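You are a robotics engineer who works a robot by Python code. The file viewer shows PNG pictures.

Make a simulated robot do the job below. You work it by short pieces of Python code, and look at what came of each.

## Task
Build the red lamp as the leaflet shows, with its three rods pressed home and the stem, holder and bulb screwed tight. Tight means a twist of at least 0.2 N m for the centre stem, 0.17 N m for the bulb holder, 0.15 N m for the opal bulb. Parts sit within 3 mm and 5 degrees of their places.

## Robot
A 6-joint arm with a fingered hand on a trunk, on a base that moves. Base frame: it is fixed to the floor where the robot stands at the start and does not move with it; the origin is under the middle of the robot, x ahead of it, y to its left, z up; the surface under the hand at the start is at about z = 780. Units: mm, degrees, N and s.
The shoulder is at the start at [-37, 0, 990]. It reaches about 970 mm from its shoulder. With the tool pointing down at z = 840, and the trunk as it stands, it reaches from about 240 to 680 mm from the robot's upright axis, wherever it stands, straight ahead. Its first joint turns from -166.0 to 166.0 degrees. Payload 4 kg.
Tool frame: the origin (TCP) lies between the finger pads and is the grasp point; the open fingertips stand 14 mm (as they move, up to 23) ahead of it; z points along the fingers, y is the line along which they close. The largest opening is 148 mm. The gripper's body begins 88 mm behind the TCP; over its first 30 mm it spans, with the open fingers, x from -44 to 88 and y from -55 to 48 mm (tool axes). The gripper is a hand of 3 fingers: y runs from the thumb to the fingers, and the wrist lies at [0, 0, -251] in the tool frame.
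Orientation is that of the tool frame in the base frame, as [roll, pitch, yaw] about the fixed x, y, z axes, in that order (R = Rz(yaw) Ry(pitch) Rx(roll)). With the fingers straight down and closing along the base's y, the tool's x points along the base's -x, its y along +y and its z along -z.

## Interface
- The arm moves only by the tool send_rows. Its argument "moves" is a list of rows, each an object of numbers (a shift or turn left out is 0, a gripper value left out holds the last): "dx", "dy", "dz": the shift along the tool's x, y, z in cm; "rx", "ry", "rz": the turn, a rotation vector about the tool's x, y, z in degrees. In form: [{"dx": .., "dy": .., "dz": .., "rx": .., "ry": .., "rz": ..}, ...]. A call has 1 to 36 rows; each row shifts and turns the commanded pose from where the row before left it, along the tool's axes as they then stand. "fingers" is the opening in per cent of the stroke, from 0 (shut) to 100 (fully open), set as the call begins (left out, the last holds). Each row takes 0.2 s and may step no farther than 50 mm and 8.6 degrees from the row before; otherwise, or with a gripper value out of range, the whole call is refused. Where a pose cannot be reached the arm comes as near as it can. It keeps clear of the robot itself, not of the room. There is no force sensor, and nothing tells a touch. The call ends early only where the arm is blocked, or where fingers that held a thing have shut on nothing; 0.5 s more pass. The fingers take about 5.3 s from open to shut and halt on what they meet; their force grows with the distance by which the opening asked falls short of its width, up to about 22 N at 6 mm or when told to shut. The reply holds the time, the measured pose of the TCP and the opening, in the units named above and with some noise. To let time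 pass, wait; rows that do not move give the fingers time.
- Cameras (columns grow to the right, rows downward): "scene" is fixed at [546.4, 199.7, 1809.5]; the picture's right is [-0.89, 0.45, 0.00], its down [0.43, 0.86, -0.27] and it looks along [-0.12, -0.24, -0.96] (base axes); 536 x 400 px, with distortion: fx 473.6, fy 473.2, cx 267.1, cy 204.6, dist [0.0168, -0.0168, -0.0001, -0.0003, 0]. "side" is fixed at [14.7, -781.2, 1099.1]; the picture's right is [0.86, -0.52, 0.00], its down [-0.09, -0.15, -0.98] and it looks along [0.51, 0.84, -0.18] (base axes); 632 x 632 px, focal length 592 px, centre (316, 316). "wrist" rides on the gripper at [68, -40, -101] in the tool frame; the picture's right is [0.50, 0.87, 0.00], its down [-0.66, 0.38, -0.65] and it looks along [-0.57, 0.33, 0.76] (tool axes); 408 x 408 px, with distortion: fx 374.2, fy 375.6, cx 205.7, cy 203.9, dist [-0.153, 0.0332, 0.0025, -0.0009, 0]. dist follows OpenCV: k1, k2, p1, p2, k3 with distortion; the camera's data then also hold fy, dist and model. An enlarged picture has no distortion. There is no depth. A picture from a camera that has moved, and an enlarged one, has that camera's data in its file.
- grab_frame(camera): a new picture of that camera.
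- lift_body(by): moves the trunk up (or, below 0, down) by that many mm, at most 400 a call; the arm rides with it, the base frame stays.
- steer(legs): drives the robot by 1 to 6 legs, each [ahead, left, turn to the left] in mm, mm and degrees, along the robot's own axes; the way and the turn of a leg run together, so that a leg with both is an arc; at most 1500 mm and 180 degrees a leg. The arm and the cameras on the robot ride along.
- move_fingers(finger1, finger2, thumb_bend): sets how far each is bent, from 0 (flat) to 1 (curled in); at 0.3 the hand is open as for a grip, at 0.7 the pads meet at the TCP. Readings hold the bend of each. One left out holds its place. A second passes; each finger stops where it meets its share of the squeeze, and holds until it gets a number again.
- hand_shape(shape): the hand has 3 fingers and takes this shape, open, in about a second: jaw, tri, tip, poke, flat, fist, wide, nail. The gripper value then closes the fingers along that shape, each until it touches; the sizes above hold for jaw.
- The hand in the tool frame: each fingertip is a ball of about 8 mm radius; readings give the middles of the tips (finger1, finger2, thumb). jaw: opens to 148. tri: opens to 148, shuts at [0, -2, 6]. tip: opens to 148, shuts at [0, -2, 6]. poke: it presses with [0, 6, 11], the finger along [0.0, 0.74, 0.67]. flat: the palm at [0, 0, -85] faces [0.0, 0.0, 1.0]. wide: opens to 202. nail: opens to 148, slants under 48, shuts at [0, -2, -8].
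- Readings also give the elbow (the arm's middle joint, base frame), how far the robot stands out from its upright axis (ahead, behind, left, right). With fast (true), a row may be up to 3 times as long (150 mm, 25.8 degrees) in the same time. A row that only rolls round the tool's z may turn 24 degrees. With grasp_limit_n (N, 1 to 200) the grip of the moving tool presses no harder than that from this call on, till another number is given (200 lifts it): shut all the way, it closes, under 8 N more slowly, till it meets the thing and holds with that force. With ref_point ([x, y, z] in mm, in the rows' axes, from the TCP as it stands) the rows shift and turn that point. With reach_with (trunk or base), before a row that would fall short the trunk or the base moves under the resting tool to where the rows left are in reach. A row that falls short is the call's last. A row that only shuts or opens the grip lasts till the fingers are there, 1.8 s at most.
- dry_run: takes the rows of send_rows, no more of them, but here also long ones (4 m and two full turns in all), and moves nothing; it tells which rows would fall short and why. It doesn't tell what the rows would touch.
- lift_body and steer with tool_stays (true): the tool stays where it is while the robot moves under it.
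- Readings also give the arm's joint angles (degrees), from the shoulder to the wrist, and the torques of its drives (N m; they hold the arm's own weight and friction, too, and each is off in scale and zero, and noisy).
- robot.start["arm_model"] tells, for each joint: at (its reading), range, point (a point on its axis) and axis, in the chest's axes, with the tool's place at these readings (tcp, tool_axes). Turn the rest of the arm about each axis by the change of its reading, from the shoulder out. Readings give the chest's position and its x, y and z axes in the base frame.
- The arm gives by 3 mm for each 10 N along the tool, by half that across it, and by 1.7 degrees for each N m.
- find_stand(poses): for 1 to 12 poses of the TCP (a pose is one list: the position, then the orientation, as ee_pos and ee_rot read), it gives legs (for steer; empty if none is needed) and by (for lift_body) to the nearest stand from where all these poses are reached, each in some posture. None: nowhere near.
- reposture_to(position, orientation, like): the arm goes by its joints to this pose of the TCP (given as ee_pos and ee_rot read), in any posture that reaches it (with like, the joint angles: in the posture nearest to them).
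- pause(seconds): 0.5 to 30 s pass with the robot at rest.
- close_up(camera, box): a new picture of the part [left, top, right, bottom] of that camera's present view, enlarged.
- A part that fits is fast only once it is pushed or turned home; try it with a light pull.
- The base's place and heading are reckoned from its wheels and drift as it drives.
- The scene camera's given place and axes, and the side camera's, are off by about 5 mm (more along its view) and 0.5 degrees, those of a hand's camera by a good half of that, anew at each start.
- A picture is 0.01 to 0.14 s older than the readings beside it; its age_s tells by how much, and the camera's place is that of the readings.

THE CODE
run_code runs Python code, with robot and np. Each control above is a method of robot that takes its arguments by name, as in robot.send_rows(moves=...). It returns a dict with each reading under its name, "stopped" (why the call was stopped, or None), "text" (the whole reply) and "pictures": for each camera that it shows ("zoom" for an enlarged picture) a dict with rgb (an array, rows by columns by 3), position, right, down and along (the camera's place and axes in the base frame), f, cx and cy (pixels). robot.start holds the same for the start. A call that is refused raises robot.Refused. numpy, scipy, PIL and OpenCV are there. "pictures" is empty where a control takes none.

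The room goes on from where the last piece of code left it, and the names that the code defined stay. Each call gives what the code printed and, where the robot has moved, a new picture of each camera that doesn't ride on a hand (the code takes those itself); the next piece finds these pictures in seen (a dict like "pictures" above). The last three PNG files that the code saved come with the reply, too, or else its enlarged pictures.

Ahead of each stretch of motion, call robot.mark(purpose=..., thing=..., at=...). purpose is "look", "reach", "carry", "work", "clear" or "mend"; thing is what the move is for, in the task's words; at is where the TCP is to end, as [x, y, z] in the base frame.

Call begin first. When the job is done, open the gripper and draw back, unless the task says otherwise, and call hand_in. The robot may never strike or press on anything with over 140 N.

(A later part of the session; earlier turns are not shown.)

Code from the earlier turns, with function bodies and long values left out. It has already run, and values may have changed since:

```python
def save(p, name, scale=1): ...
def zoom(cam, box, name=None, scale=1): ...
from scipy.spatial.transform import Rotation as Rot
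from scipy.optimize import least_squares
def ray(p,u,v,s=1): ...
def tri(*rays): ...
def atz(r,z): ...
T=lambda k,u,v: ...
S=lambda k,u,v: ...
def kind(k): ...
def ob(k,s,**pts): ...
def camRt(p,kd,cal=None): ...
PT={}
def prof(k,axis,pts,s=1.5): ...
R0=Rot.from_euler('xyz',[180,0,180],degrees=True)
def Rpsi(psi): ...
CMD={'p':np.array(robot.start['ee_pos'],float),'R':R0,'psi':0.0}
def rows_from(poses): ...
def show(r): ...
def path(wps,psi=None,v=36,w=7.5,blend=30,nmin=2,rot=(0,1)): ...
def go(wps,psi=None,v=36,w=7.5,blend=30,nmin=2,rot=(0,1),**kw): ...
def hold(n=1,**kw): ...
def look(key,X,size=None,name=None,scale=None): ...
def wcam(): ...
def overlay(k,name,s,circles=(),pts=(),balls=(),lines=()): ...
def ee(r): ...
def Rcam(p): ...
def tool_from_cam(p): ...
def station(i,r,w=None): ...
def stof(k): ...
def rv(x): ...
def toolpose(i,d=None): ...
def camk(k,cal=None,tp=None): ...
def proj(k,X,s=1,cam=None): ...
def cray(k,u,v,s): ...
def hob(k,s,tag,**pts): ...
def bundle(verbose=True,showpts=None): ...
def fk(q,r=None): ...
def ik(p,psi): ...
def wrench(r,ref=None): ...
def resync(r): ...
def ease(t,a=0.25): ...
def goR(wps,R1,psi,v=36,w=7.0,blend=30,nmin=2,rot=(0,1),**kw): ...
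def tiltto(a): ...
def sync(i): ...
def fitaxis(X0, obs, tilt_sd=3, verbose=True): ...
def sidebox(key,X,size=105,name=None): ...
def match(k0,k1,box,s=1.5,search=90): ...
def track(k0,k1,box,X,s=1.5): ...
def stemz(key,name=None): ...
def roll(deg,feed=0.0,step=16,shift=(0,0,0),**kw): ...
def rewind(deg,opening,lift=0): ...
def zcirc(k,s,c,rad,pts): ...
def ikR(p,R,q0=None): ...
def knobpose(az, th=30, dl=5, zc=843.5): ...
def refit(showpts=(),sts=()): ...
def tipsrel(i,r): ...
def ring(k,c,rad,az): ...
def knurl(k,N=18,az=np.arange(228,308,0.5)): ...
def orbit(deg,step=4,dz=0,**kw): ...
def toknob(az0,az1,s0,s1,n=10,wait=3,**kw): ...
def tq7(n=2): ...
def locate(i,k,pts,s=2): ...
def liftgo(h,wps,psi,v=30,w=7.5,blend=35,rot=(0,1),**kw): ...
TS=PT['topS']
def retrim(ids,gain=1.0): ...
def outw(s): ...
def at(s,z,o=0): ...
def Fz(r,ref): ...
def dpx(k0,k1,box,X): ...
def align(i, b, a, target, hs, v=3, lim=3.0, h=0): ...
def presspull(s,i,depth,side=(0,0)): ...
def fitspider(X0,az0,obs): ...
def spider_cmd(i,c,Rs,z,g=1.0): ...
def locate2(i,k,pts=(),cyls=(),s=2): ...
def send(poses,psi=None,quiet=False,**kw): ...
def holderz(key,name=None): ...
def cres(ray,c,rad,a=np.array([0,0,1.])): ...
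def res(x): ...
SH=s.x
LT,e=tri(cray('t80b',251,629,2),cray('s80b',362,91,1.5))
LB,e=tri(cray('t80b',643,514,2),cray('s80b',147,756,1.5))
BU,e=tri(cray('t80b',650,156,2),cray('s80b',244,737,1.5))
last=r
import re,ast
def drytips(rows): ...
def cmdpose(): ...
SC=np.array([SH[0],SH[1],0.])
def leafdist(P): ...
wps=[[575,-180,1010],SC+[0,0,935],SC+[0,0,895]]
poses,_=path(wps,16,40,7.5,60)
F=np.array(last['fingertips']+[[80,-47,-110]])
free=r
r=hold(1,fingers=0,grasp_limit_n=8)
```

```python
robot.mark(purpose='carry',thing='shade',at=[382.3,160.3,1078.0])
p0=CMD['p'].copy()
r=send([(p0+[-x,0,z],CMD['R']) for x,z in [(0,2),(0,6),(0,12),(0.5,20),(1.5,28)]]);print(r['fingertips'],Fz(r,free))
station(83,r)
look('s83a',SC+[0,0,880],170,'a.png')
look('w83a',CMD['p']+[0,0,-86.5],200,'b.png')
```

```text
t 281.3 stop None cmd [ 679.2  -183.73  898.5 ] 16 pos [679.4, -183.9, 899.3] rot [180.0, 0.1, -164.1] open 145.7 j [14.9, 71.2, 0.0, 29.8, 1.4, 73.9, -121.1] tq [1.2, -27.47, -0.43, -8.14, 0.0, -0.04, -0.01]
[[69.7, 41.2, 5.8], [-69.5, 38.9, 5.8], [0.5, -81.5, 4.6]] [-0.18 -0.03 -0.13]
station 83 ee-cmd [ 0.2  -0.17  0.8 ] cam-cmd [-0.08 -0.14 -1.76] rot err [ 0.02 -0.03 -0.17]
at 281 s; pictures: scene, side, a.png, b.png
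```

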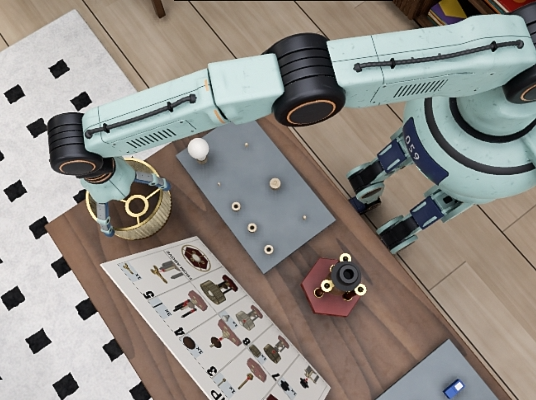

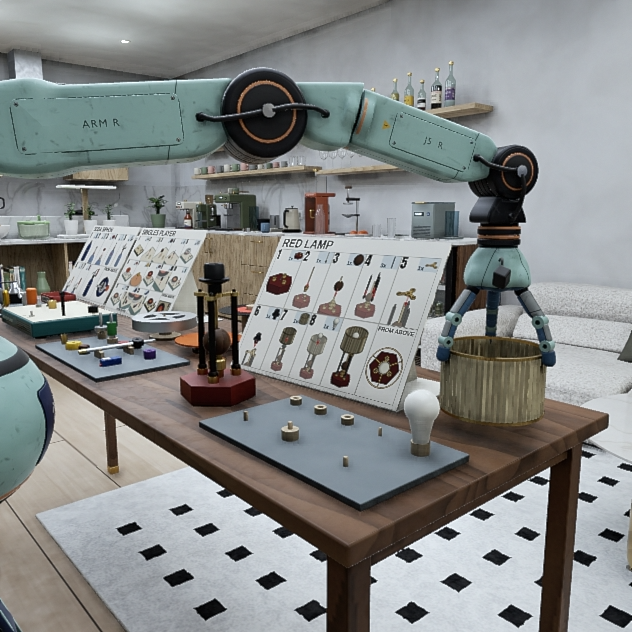

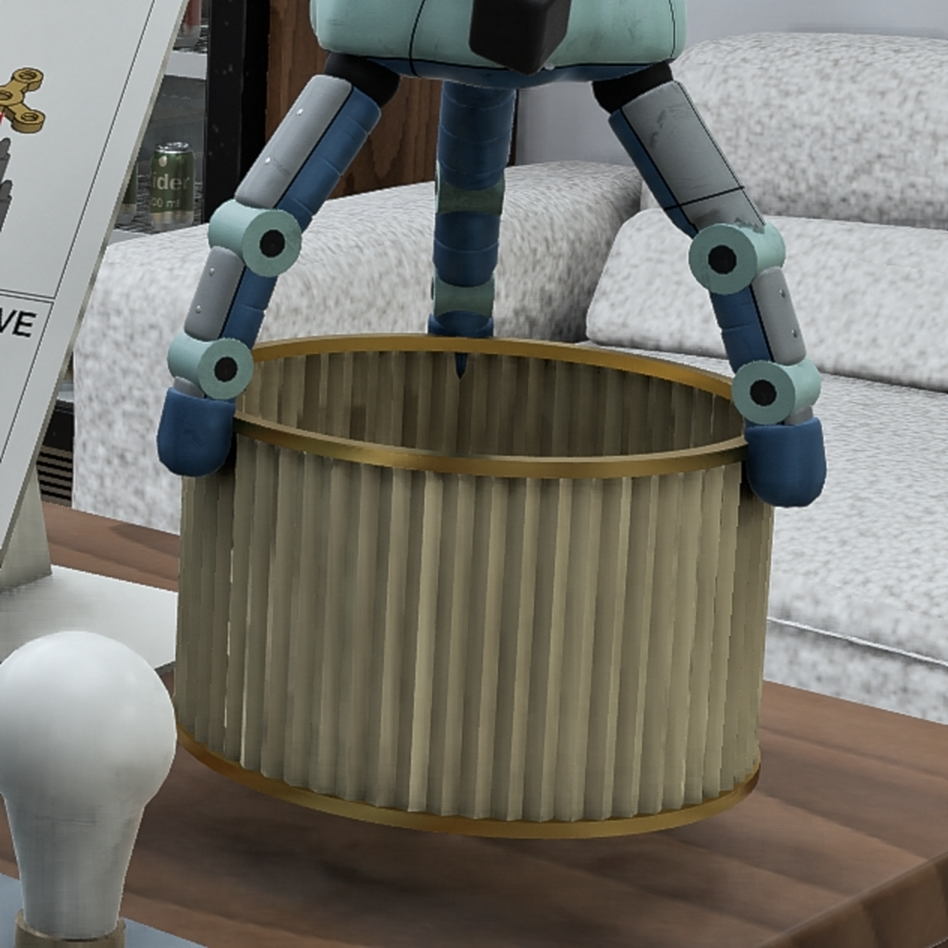

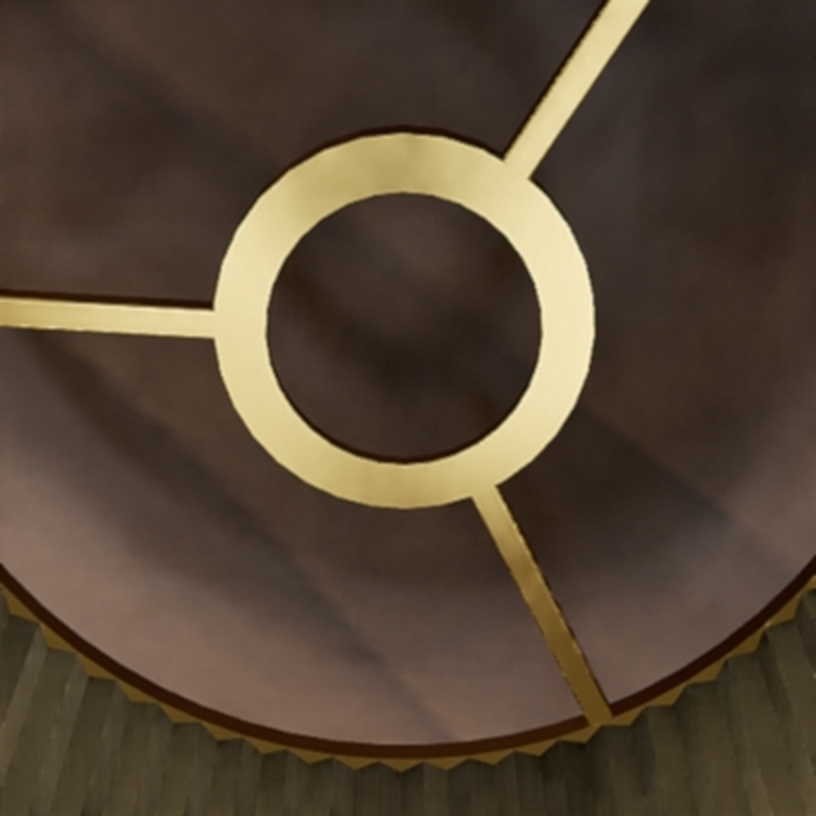

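```python
AX=TS*[1,1,0]
for n in 'ABC': print(np.degrees(np.arctan2(*(PT['pin'+n]-TS)[1::-1]))%120,end=' ')
wps=[[670,-188,975],[520,-130,1090],AX+[15,-45,1140],AX+[0,0,1135],AX+[0,0,1109]]
poses,_=path(wps,-0.5,32,7.5,50)
a=np.linspace(0,2*np.pi,36);ring=np.stack([np.cos(a),np.sin(a),0*a],1)
S=np.vstack([ring*76+[0,0,-90],ring*50+[0,0,-90],ring*25+[0,0,-90],ring*76+[0,0,-45],ring*92])
dl=[round(leafdist(p+S).min()) for p,R in poses];db=[round(np.linalg.norm(p+S-BU,axis=1).min()-22.5) for p,R in poses]
dh=[(round(np.linalg.norm((p-AX)[:2])),round(p[2]-90-1013.5)) for p,R in poses]
print(len(poses),dl,db,dh)
assert min(dl)>35 and min(db)>30 and all(h>12 or d>130 or d<8 for d,h in dh)
look('s83b',AX+[0,0,1000],105);look('t83b',AX+[0,0,1000],90)
r=go(wps,-0.5,v=32,blend=50);free=r
station(84,r)
look('s84a',AX+[0,0,1050],115,'a.png')
look('w84a',AX+[0,0,1013],160,'b.png')
```

```text
117.11140045510344 117.16641332855315 117.06456446154561 26 [41, 42, 43, 45, 49, 50, 48, 52, 63, 79, 97, 113, 125, 133, 141, 149, 156, 164, 172, 179, 183, 184, 181, 176, 172, 171] [77, 79, 80, 76, 71, 66, 64, 67, 78, 93, 109, 126, 141, 158, 178, 201, 225, 250, 277, 303, 326, 344, 352, 351, 349, 348] [(454, -203), (454, -195), (454, -184), (453, -167), (448, -146), (438, -124), (420, -102), (398, -84), (378, -66), (357, -48), (336, -30), (311, -16), (282, -7), (251, -1), (221, 5), (190, 10), (159, 16), (129, 22), (98, 27), (68, 32), (42, 34), (20, 33), (6, 26), (1, 15), (0, 8), (0, 6)]
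t 287.0 stop None cmd [ 382.28  160.3  1109.  ] -0.5 pos [383.5, 161.2, 1108.4] rot [-180.0, 0.2, 179.4] open 146.7 j [-23.2, 7.3, 0.0, 110.6, -2.5, 57.1, -64.9] tq [-0.36, -13.32, -0.53, -6.96, 0.07, -0.1, 0.05]
station 84 ee-cmd [ 1.22  0.9  -0.6 ] cam-cmd [ 0.7  -0.18 -1.27] rot err [ 0.02 -0.18 -0.17]
at 287 s; pictures: scene, side, a.png, b.png
```

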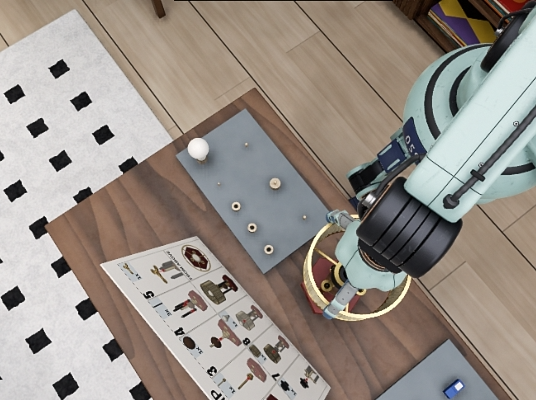

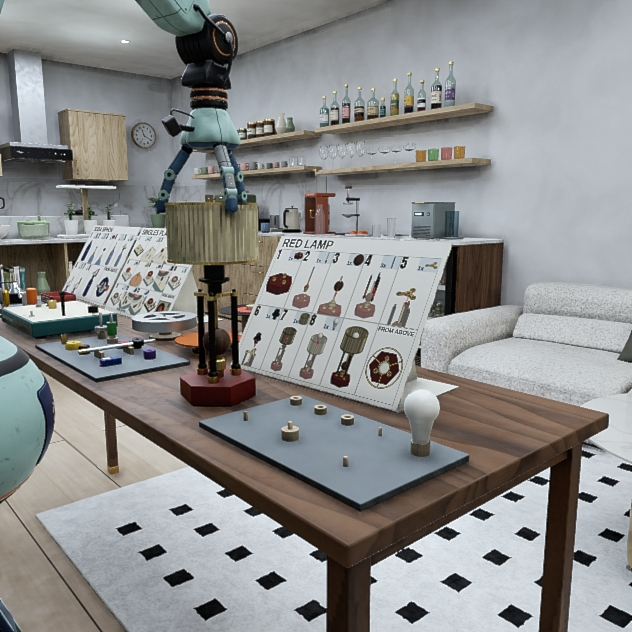

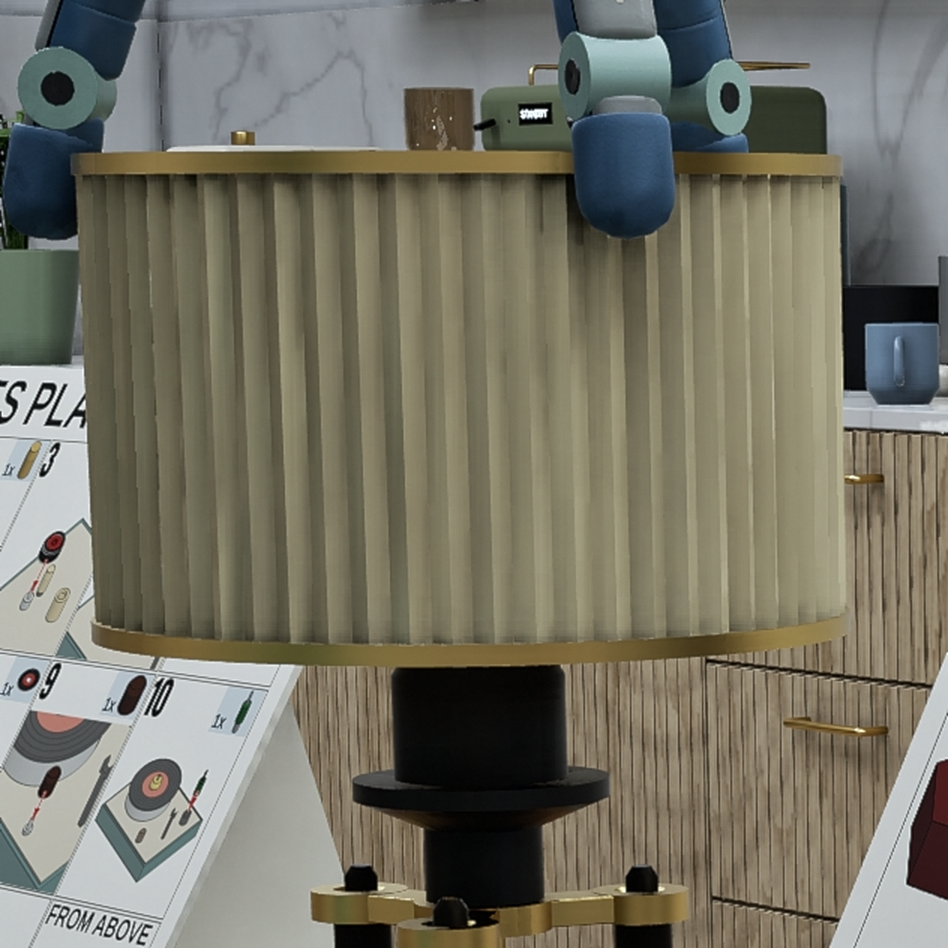

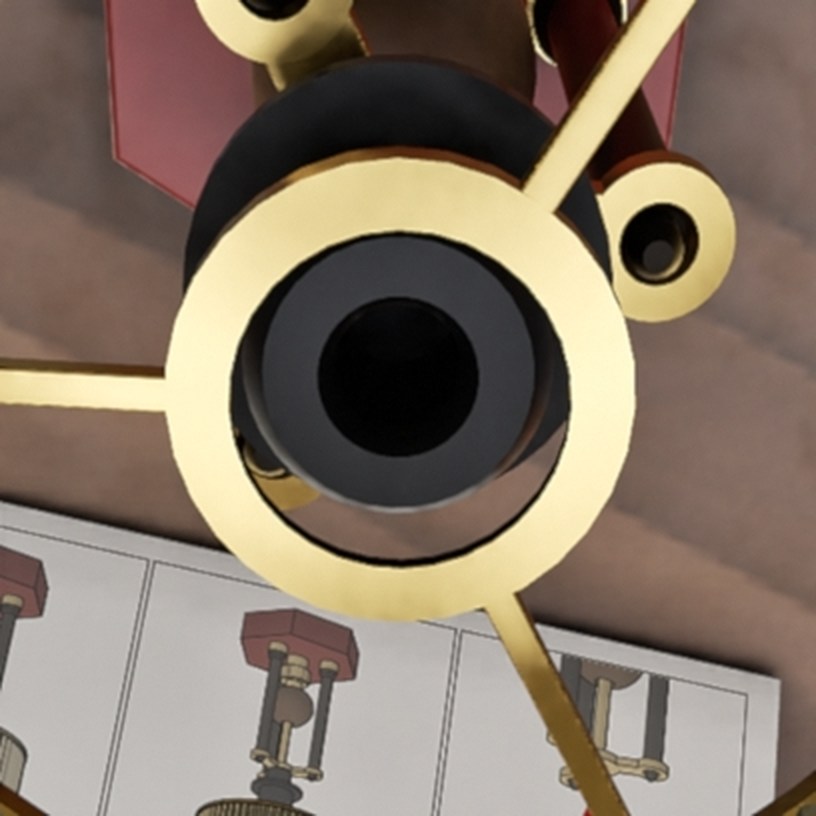

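```python
HT=AX+[0,0,1013.5]
locate2(84,'w84a',pts=[(HT,(398.5,377.5)),(HT,(398.5,377.5)),(PT['pinC'],(656,254))])
b,a=fitaxis(AX+[0,0,1018],[('w84a',2,'c',SH[8],SH[6],[(230,399),(571,398),(400,231),(400,567)]),('w84a',2,'c',SH[8],SH[7],[(165,398),(636,396),(400,157),(400,620)]),
 ('s84a',1.5,'c',0,SH[4],[(91,639),(848,632),(470,667)]),('s84a',1.5,'s',SH[4],[(72,160),(841,162)])],tilt_sd=0.5)
print(b-HT)
c=b+a*SH[8]
for A,B in [((160,394),(5,380)),((540,197),(675,5)),((500,605),(605,810))]:
    A=atz(cray('w84a',*A,2),c[2]);B=atz(cray('w84a',*B,2),c[2]);print(np.degrees(np.arctan2(*(B-c)[1::-1]))%120,np.degrees(np.arctan2(*(B-A)[1::-1]))%120)
overlay('w84a','b.png',2,circles=[(HT,8.8),(HT,15.2),(AX+[0,0,988],26.2),(c,SH[6]),(c,SH[7])],pts=[PT['pinC']])
overlay('s83b','a.png',1.5,circles=[(HT,8.8),(HT,15.2),(AX+[0,0,988],26.2)],pts=[PT['pinC']])
overlay('t83b','c.png',2,circles=[(HT,8.8),(HT,15.2),(AX+[0,0,988],26.2)],pts=[PT['pinC']])
```

```text
locate d [-0.14  0.61  0.44  0.06  0.05  0.01] res(sig) [-0.55  0.33 -0.55  0.33  1.45 -0.36] true-cmd [ 0.74  0.81 -0.59]
fit [ 382.49  160.87 1017.52   -0.17   -0.22] sd [0.08 0.08 0.16 0.08 0.16] res [ 0.13  0.03  0.    0.16 -0.04 -0.15 -0.18 -0.23  0.2  -0.11  0.15 -0.43 -0.42]
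[0.2  0.57 4.02]
55.222834709298084 54.18366264843365
55.83400833940752 54.754653921145405
56.05965269030589 56.19695632576307
at 287 s; pictures: b.png, a.png, c.png
```

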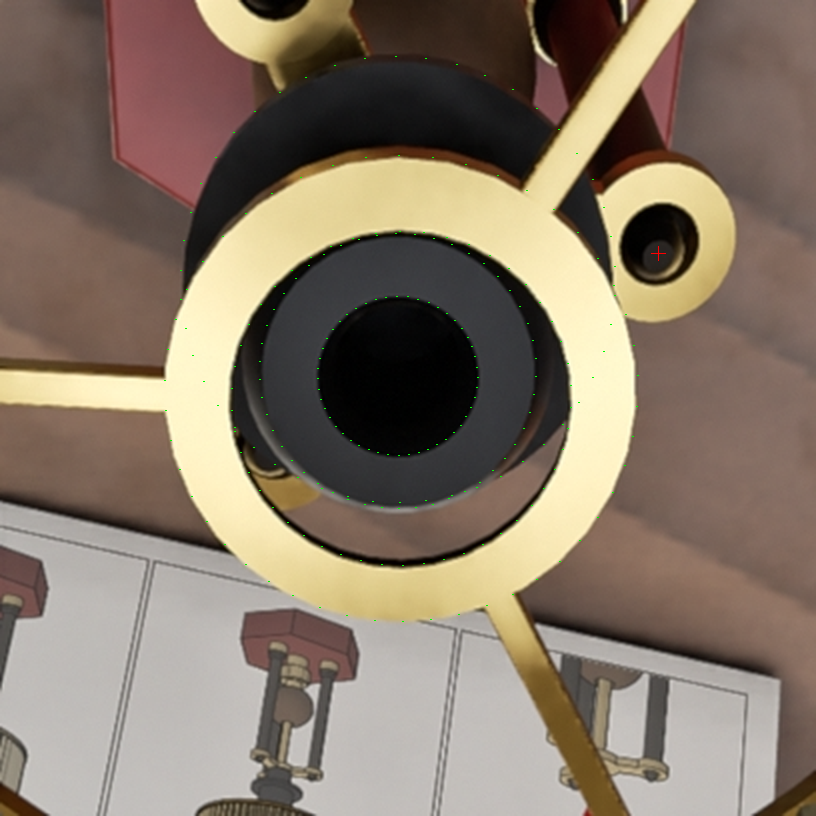

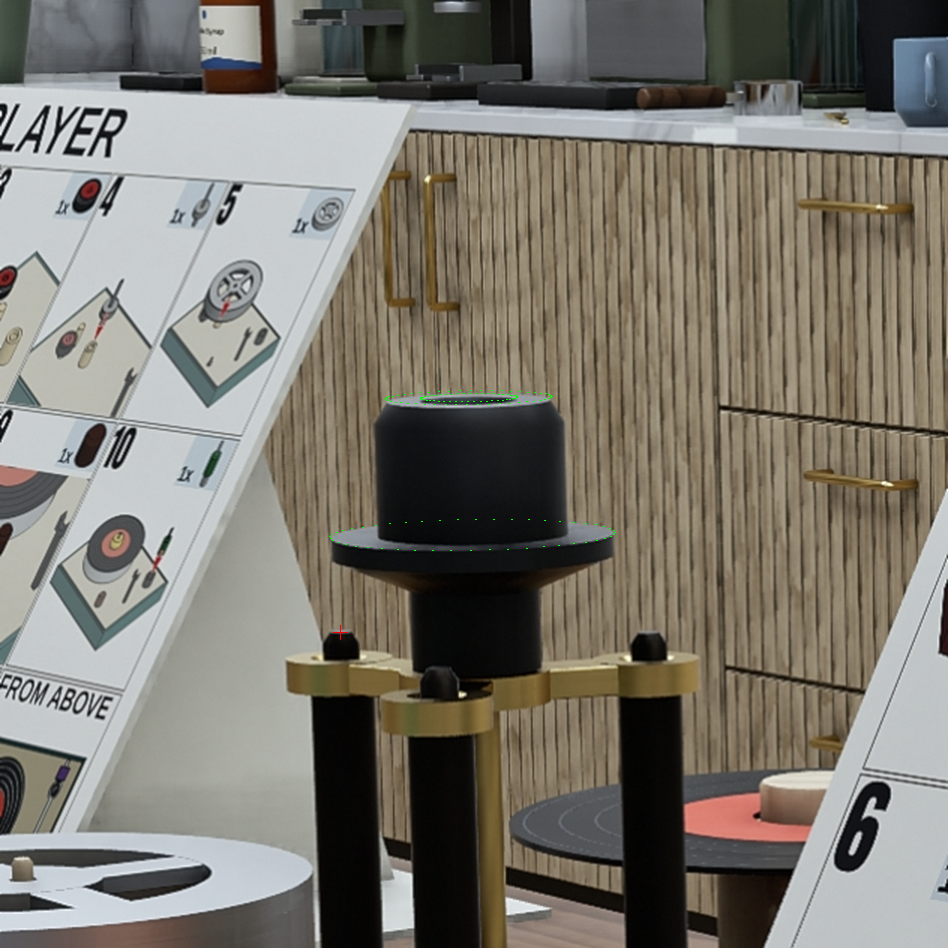

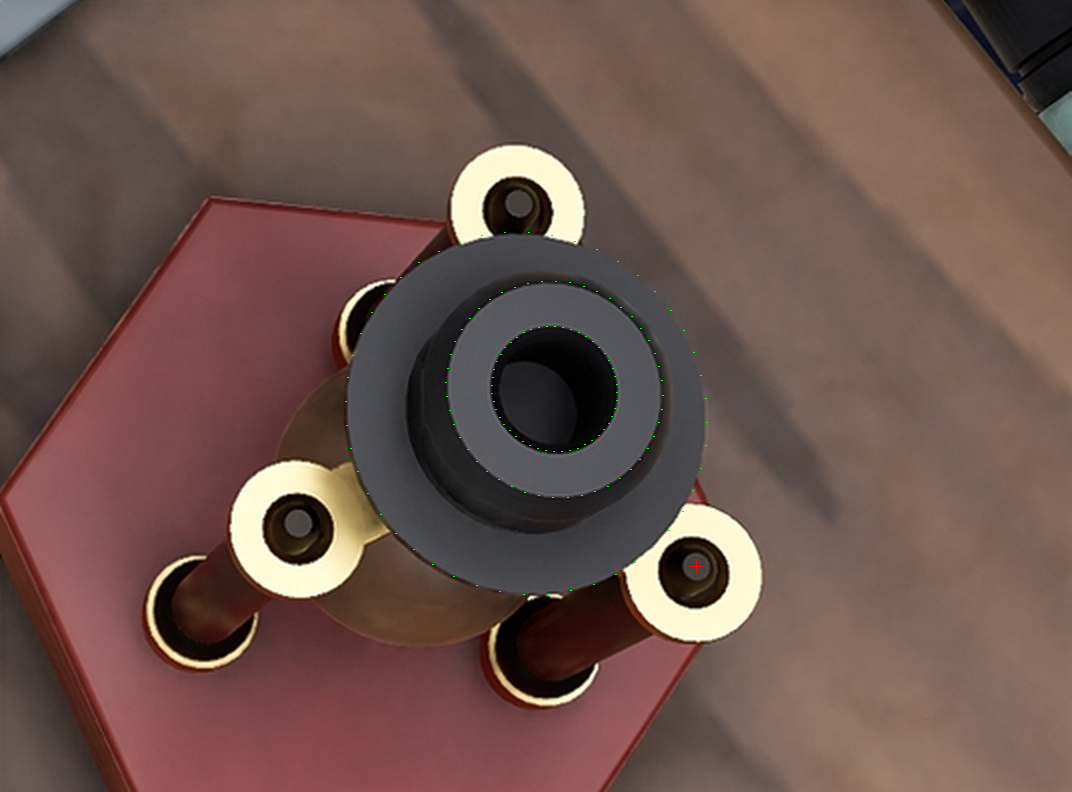

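```python
p0=CMD['p'].copy();off=p0-b
r=go([AX+off+[0,0,1015],AX+off+[0,0,1000]],0.9,v=4,blend=2)
print(Fz(r,free),r['fingertips'])
station(85,r)
look('s85a',AX+[0,0,1035],115,'a.png')
look('w85a',AX+[0,0,1000],160,'b.png')
```

```text
t 288.7 stop None cmd [ 382.08  159.74 1091.48] 0.9 pos [382.8, 160.5, 1092.1] rot [-179.9, 0.1, -179.1] open 146.7 j [-23.1, 8.5, 0.0, 112.2, -2.5, 54.4, -66.5] tq [0.05, -13.48, -0.17, -7.17, 0.06, -0.13, 0.04]
[ 0.21 -0.15  0.41] [[70.4, 40.2, 6.3], [-69.5, 38.9, 5.8], [-0.3, -82.2, 6.3]]
station 85 ee-cmd [0.72 0.76 0.62] cam-cmd [ 0.95  0.89 -1.41] rot err [ 0.08 -0.09  0.  ]
at 289 s; pictures: scene, side, a.png, b.png
```

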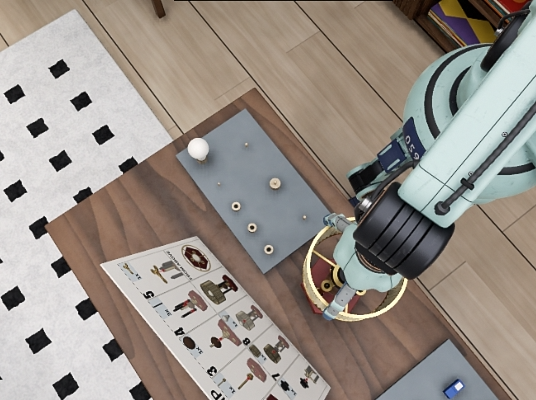

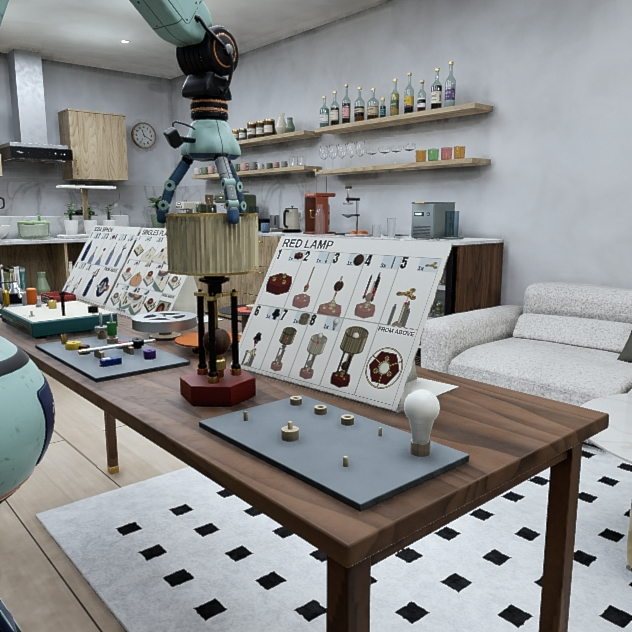

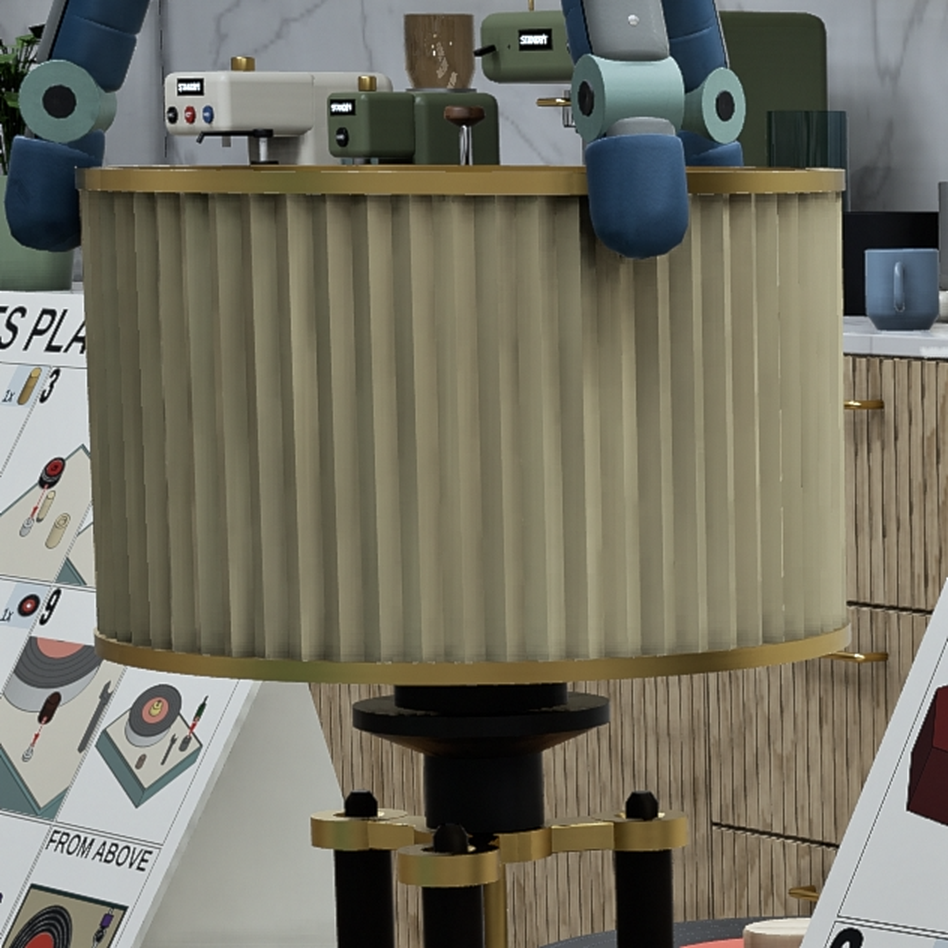

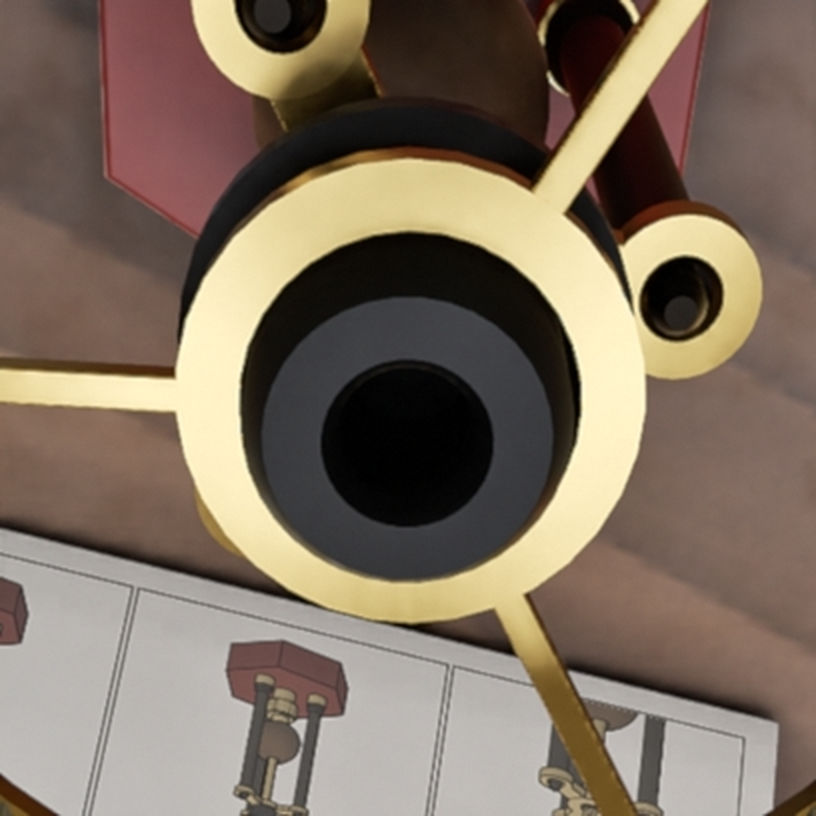

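```python
print(zcirc('s85a',1.5,AX,SH[4],[(474,685)]))
r=go([AX+off+[0,0,987.0]],0.9,v=4)
print(Fz(r,free),r['fingertips'])
station(86,r)
look('s86a',AX+[0,0,1025],115,'a.png')
look('w86a',AX+[0,0,995],160,'b.png')
look('s86b',BU+[0,0,-20],85,'c.png')
```

```text
[999.69]
t 290.2 stop None cmd [ 382.08  159.74 1078.48] 0.9 pos [383.4, 159.5, 1079.8] rot [180.0, 0.2, -179.0] open 146.8 j [-22.9, 9.3, 0.0, 113.4, -2.6, 52.3, -66.6] tq [0.14, -13.67, -0.43, -6.2, -0.09, 0.21, 0.07]
[-0.9  -1.36  0.05] [[70.4, 40.2, 6.3], [-69.5, 38.9, 5.8], [-0.3, -82.2, 6.3]]
station 86 ee-cmd [ 1.32 -0.24  1.32] cam-cmd [ 1.35 -1.24  0.41] rot err [ 0.13 -0.09 -0.01]
at 290 s; pictures: scene, side, a.png, b.png, c.png
```

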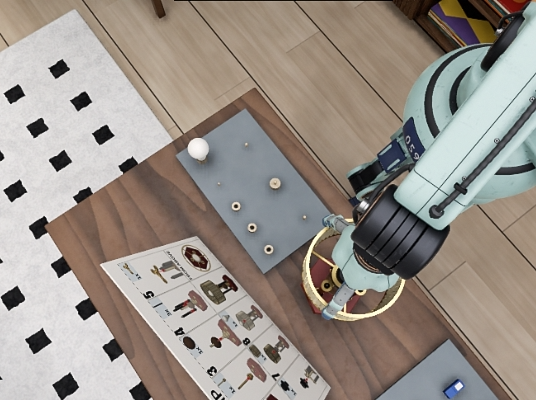

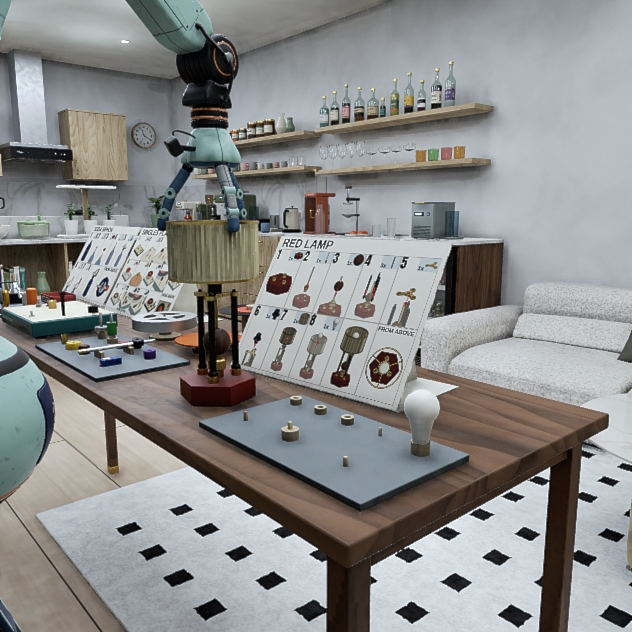

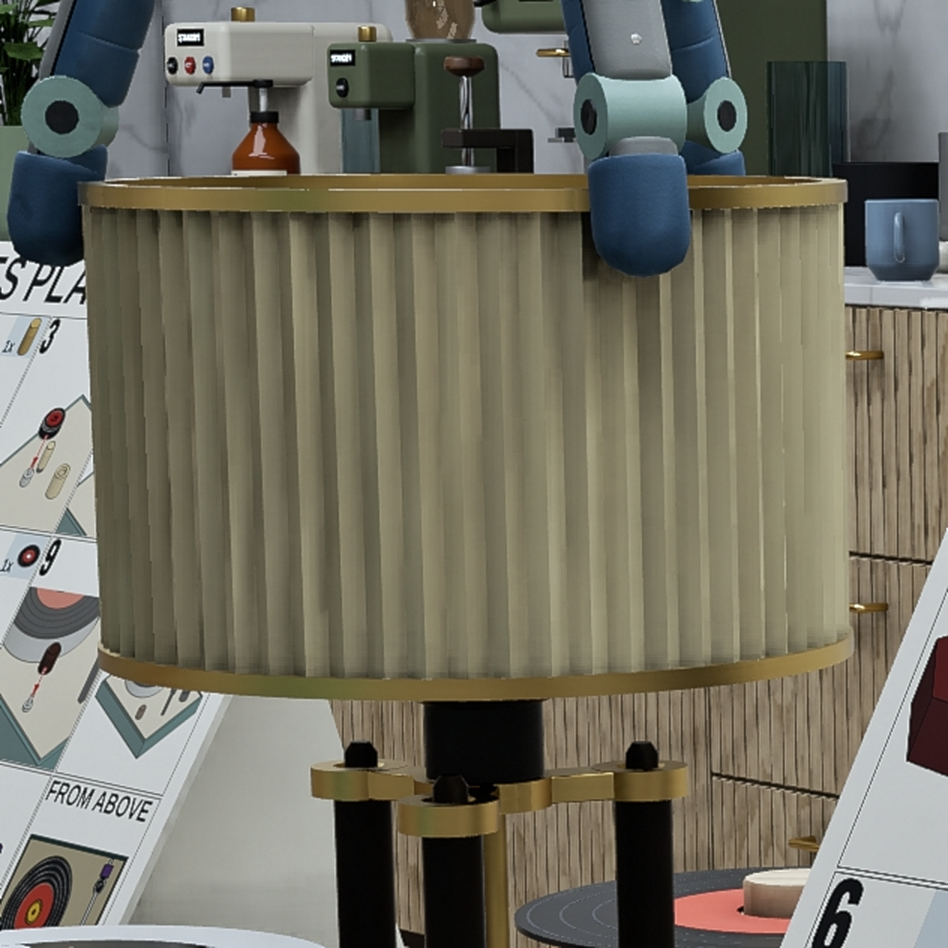

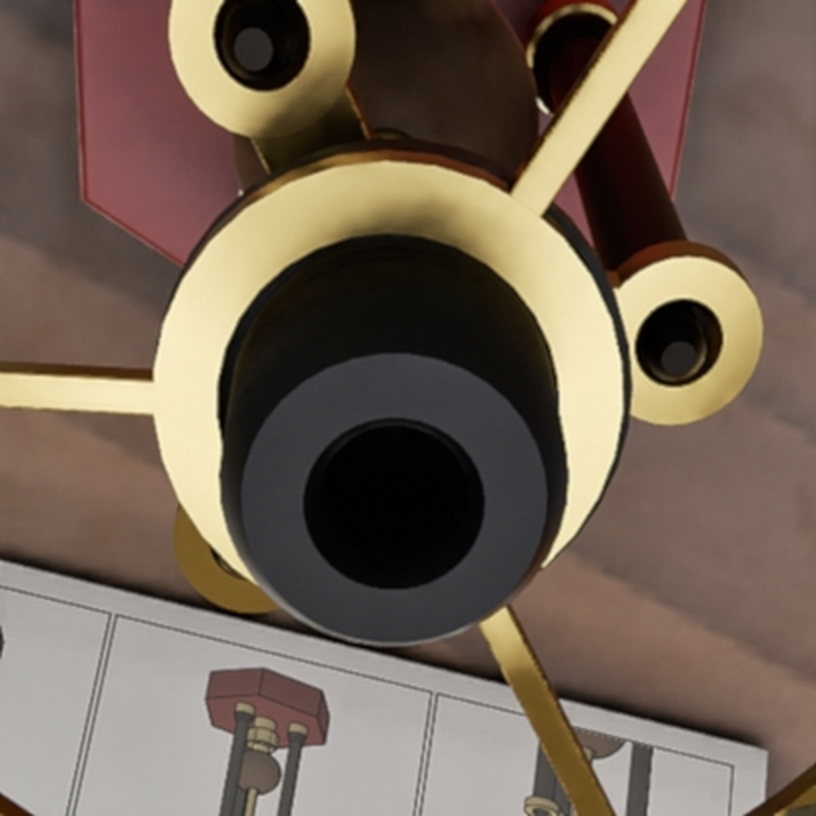

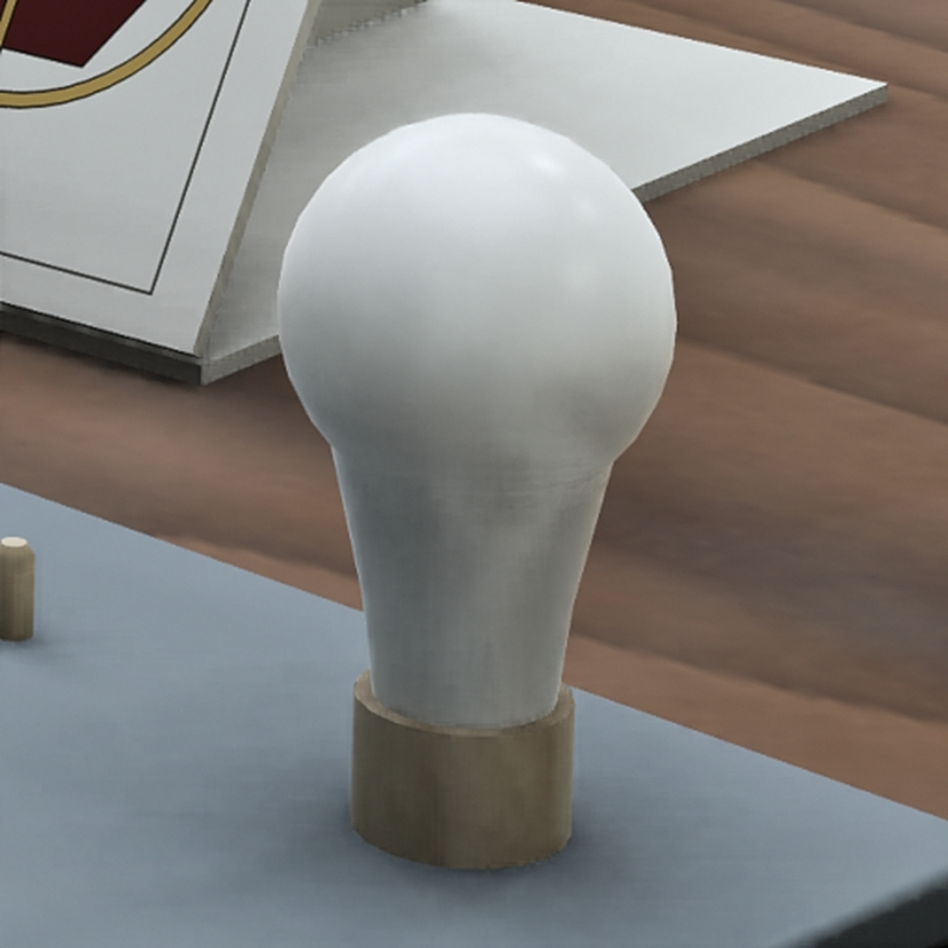

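```python
zs=zcirc('s86a',1.5,AX,SH[4],[(478,702)]);print(zs);assert zs[0]<989
BU,e=tri(cray('t80b',650,156,2),cray('s86b',477.5,311,1.5));print('bulb',BU,e)
print('stand top/bottom',zcirc('s86b',1.5,BU,12.7,[(463,735),(461,869)]))
robot.mark(purpose='clear',thing='shade',at=[382.1,159.7,1115.0])
r=hold(1,fingers=87);print(r['fingertips']);assert r['opening']>165
look('s87a',AX+[0,0,1025],115,'c.png')
robot.mark(purpose='reach',thing='opal bulb',at=[float(BU[0]),float(BU[1]),858.0])
wps=[AX+[0,0,1130],[430,-40,1125],BU+[0,0,110],BU+[0,0,42]]
poses,_=path(wps,45,40,7.5,35);print([(round(np.linalg.norm((p-AX)[:2])),round(p[2])) for p,R in poses])
```

```text
[987.06]
bulb [ 505.49 -227.99  853.08] [np.float64(0.14454545810476377), np.float64(0.14454545810478345)]
stand top/bottom [807.04, 790.91]
t 291.5 stop None cmd [ 382.08  159.74 1078.48] 0.9 pos [383.8, 159.7, 1077.5] rot [-179.9, 0.1, -179.1] open 175.9 j [-22.9, 9.4, 0.0, 113.4, -2.6, 52.2, -66.6] tq [-0.37, -13.74, -0.47, -6.54, 0.08, -0.02, 0.04]
[[83.2, 48.2, -2.3], [-82.8, 48.3, -2.9], [-0.2, -96.2, -3.0]]
[(1, 1083), (0, 1095), (5, 1115), (29, 1129), (66, 1128), (106, 1127), (145, 1126), (185, 1125), (222, 1111), (253, 1087), (284, 1062), (314, 1038), (345, 1013), (376, 988), (400, 961), (407, 933), (407, 912), (407, 899), (407, 895)]
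at 292 s; pictures: scene, side, c.png
```

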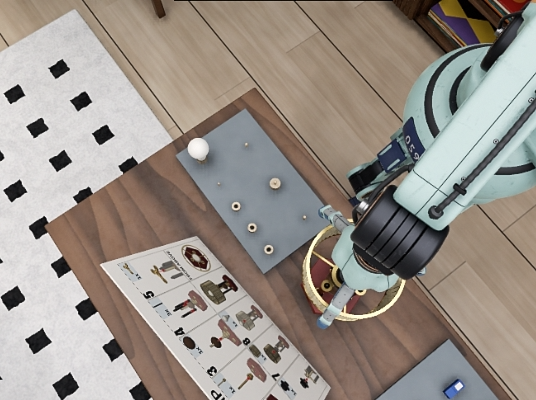

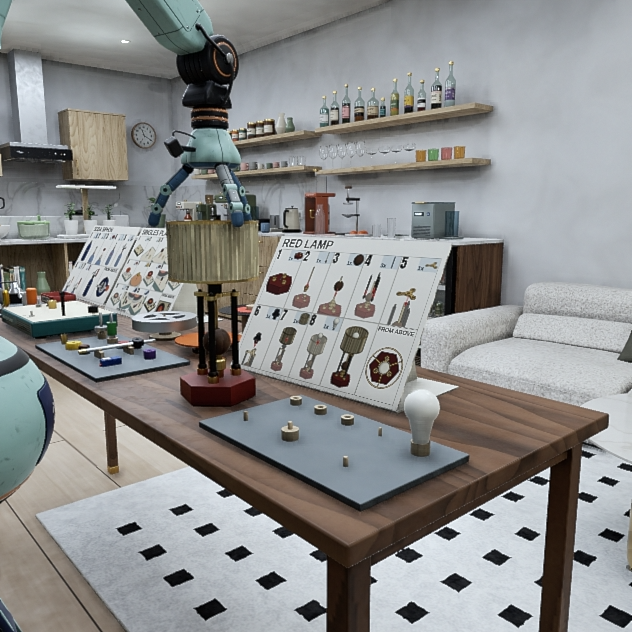

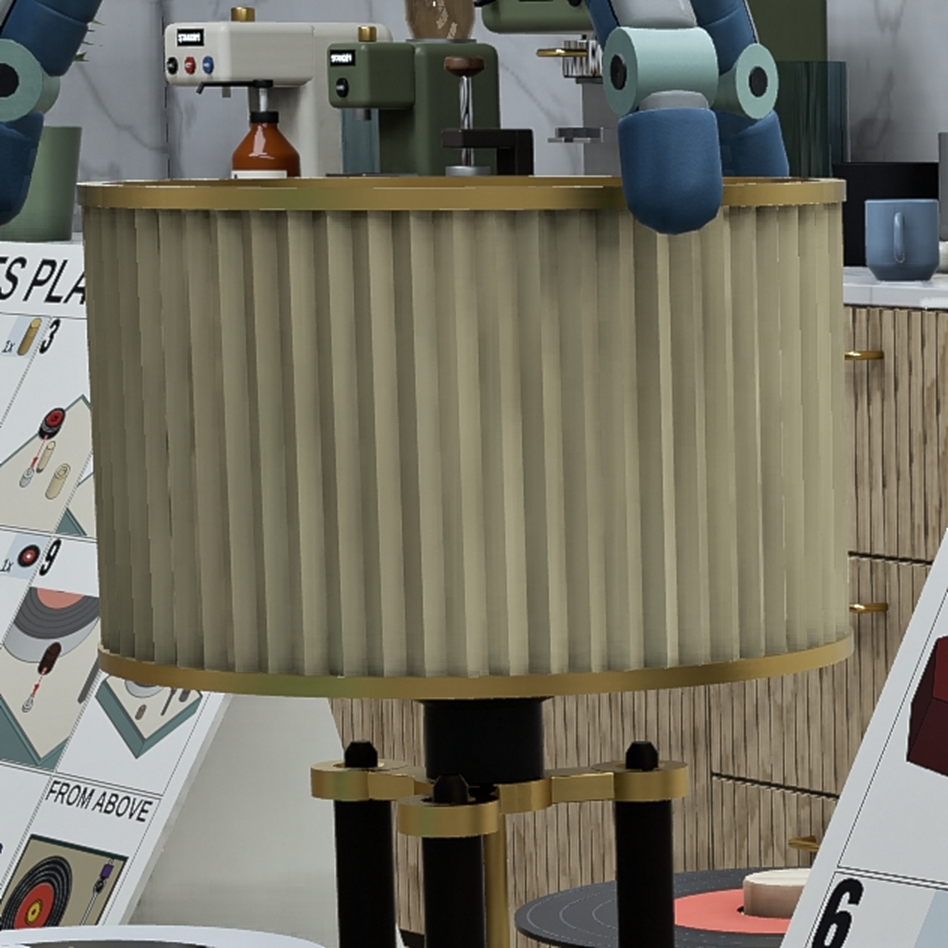

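```python
robot.mark(purpose='clear',thing='shade',at=[382.3,160.3,1114.0])
r=go([AX+[0,0,1114]],0.9,v=22)
station(88,r);look('w88a',AX+[0,0,995],200,'c.png')
robot.mark(purpose='reach',thing='opal bulb',at=[float(BU[0]),float(BU[1]),858.0])
r=go([[435,-30,1122],BU+[0,0,110],BU+[0,0,42]],45,v=40,blend=40,fingers=33);print(r['fingertips'])
station(89,r)
look('s89a',BU+[0,0,25],115,'a.png')
look('w89a',BU,200,'b.png');overlay('w89a','b.png',2,balls=[(BU,22.5)])
```

```text
t 292.3 stop None cmd [ 382.28  160.3  1114.  ] 0.9 pos [381.5, 158.7, 1115.5] rot [180.0, 0.1, -179.1] open 175.8 j [-23.1, 6.6, 0.0, 110.6, -2.5, 57.8, -66.6] tq [-0.71, -12.58, -0.41, -7.59, 0.09, 0.1, 0.03]
station 88 ee-cmd [-0.78 -1.6   1.5 ] cam-cmd [-0.33 -1.26 -1.74] rot err [ 0.01 -0.21  0.13]
t 296.3 stop None cmd [ 505.49 -227.99  895.08] 45 pos [505.9, -227.1, 896.4] rot [179.7, 0.0, -135.1] open 66.4 j [23.7, 43.7, 0.0, 89.2, 3.0, 42.6, -160.8] tq [0.55, -22.22, -0.29, -5.91, -0.03, -0.11, 0.07]
[[35.2, 21.0, 6.2], [-36.0, 19.5, 6.0], [0.0, -40.8, 6.1]]
station 89 ee-cmd [0.41 0.89 1.32] cam-cmd [-0.18  0.85 -0.08] rot err [ 0.07  0.26 -0.1 ]
at 296 s; pictures: scene, side, c.png, a.png, b.png
```

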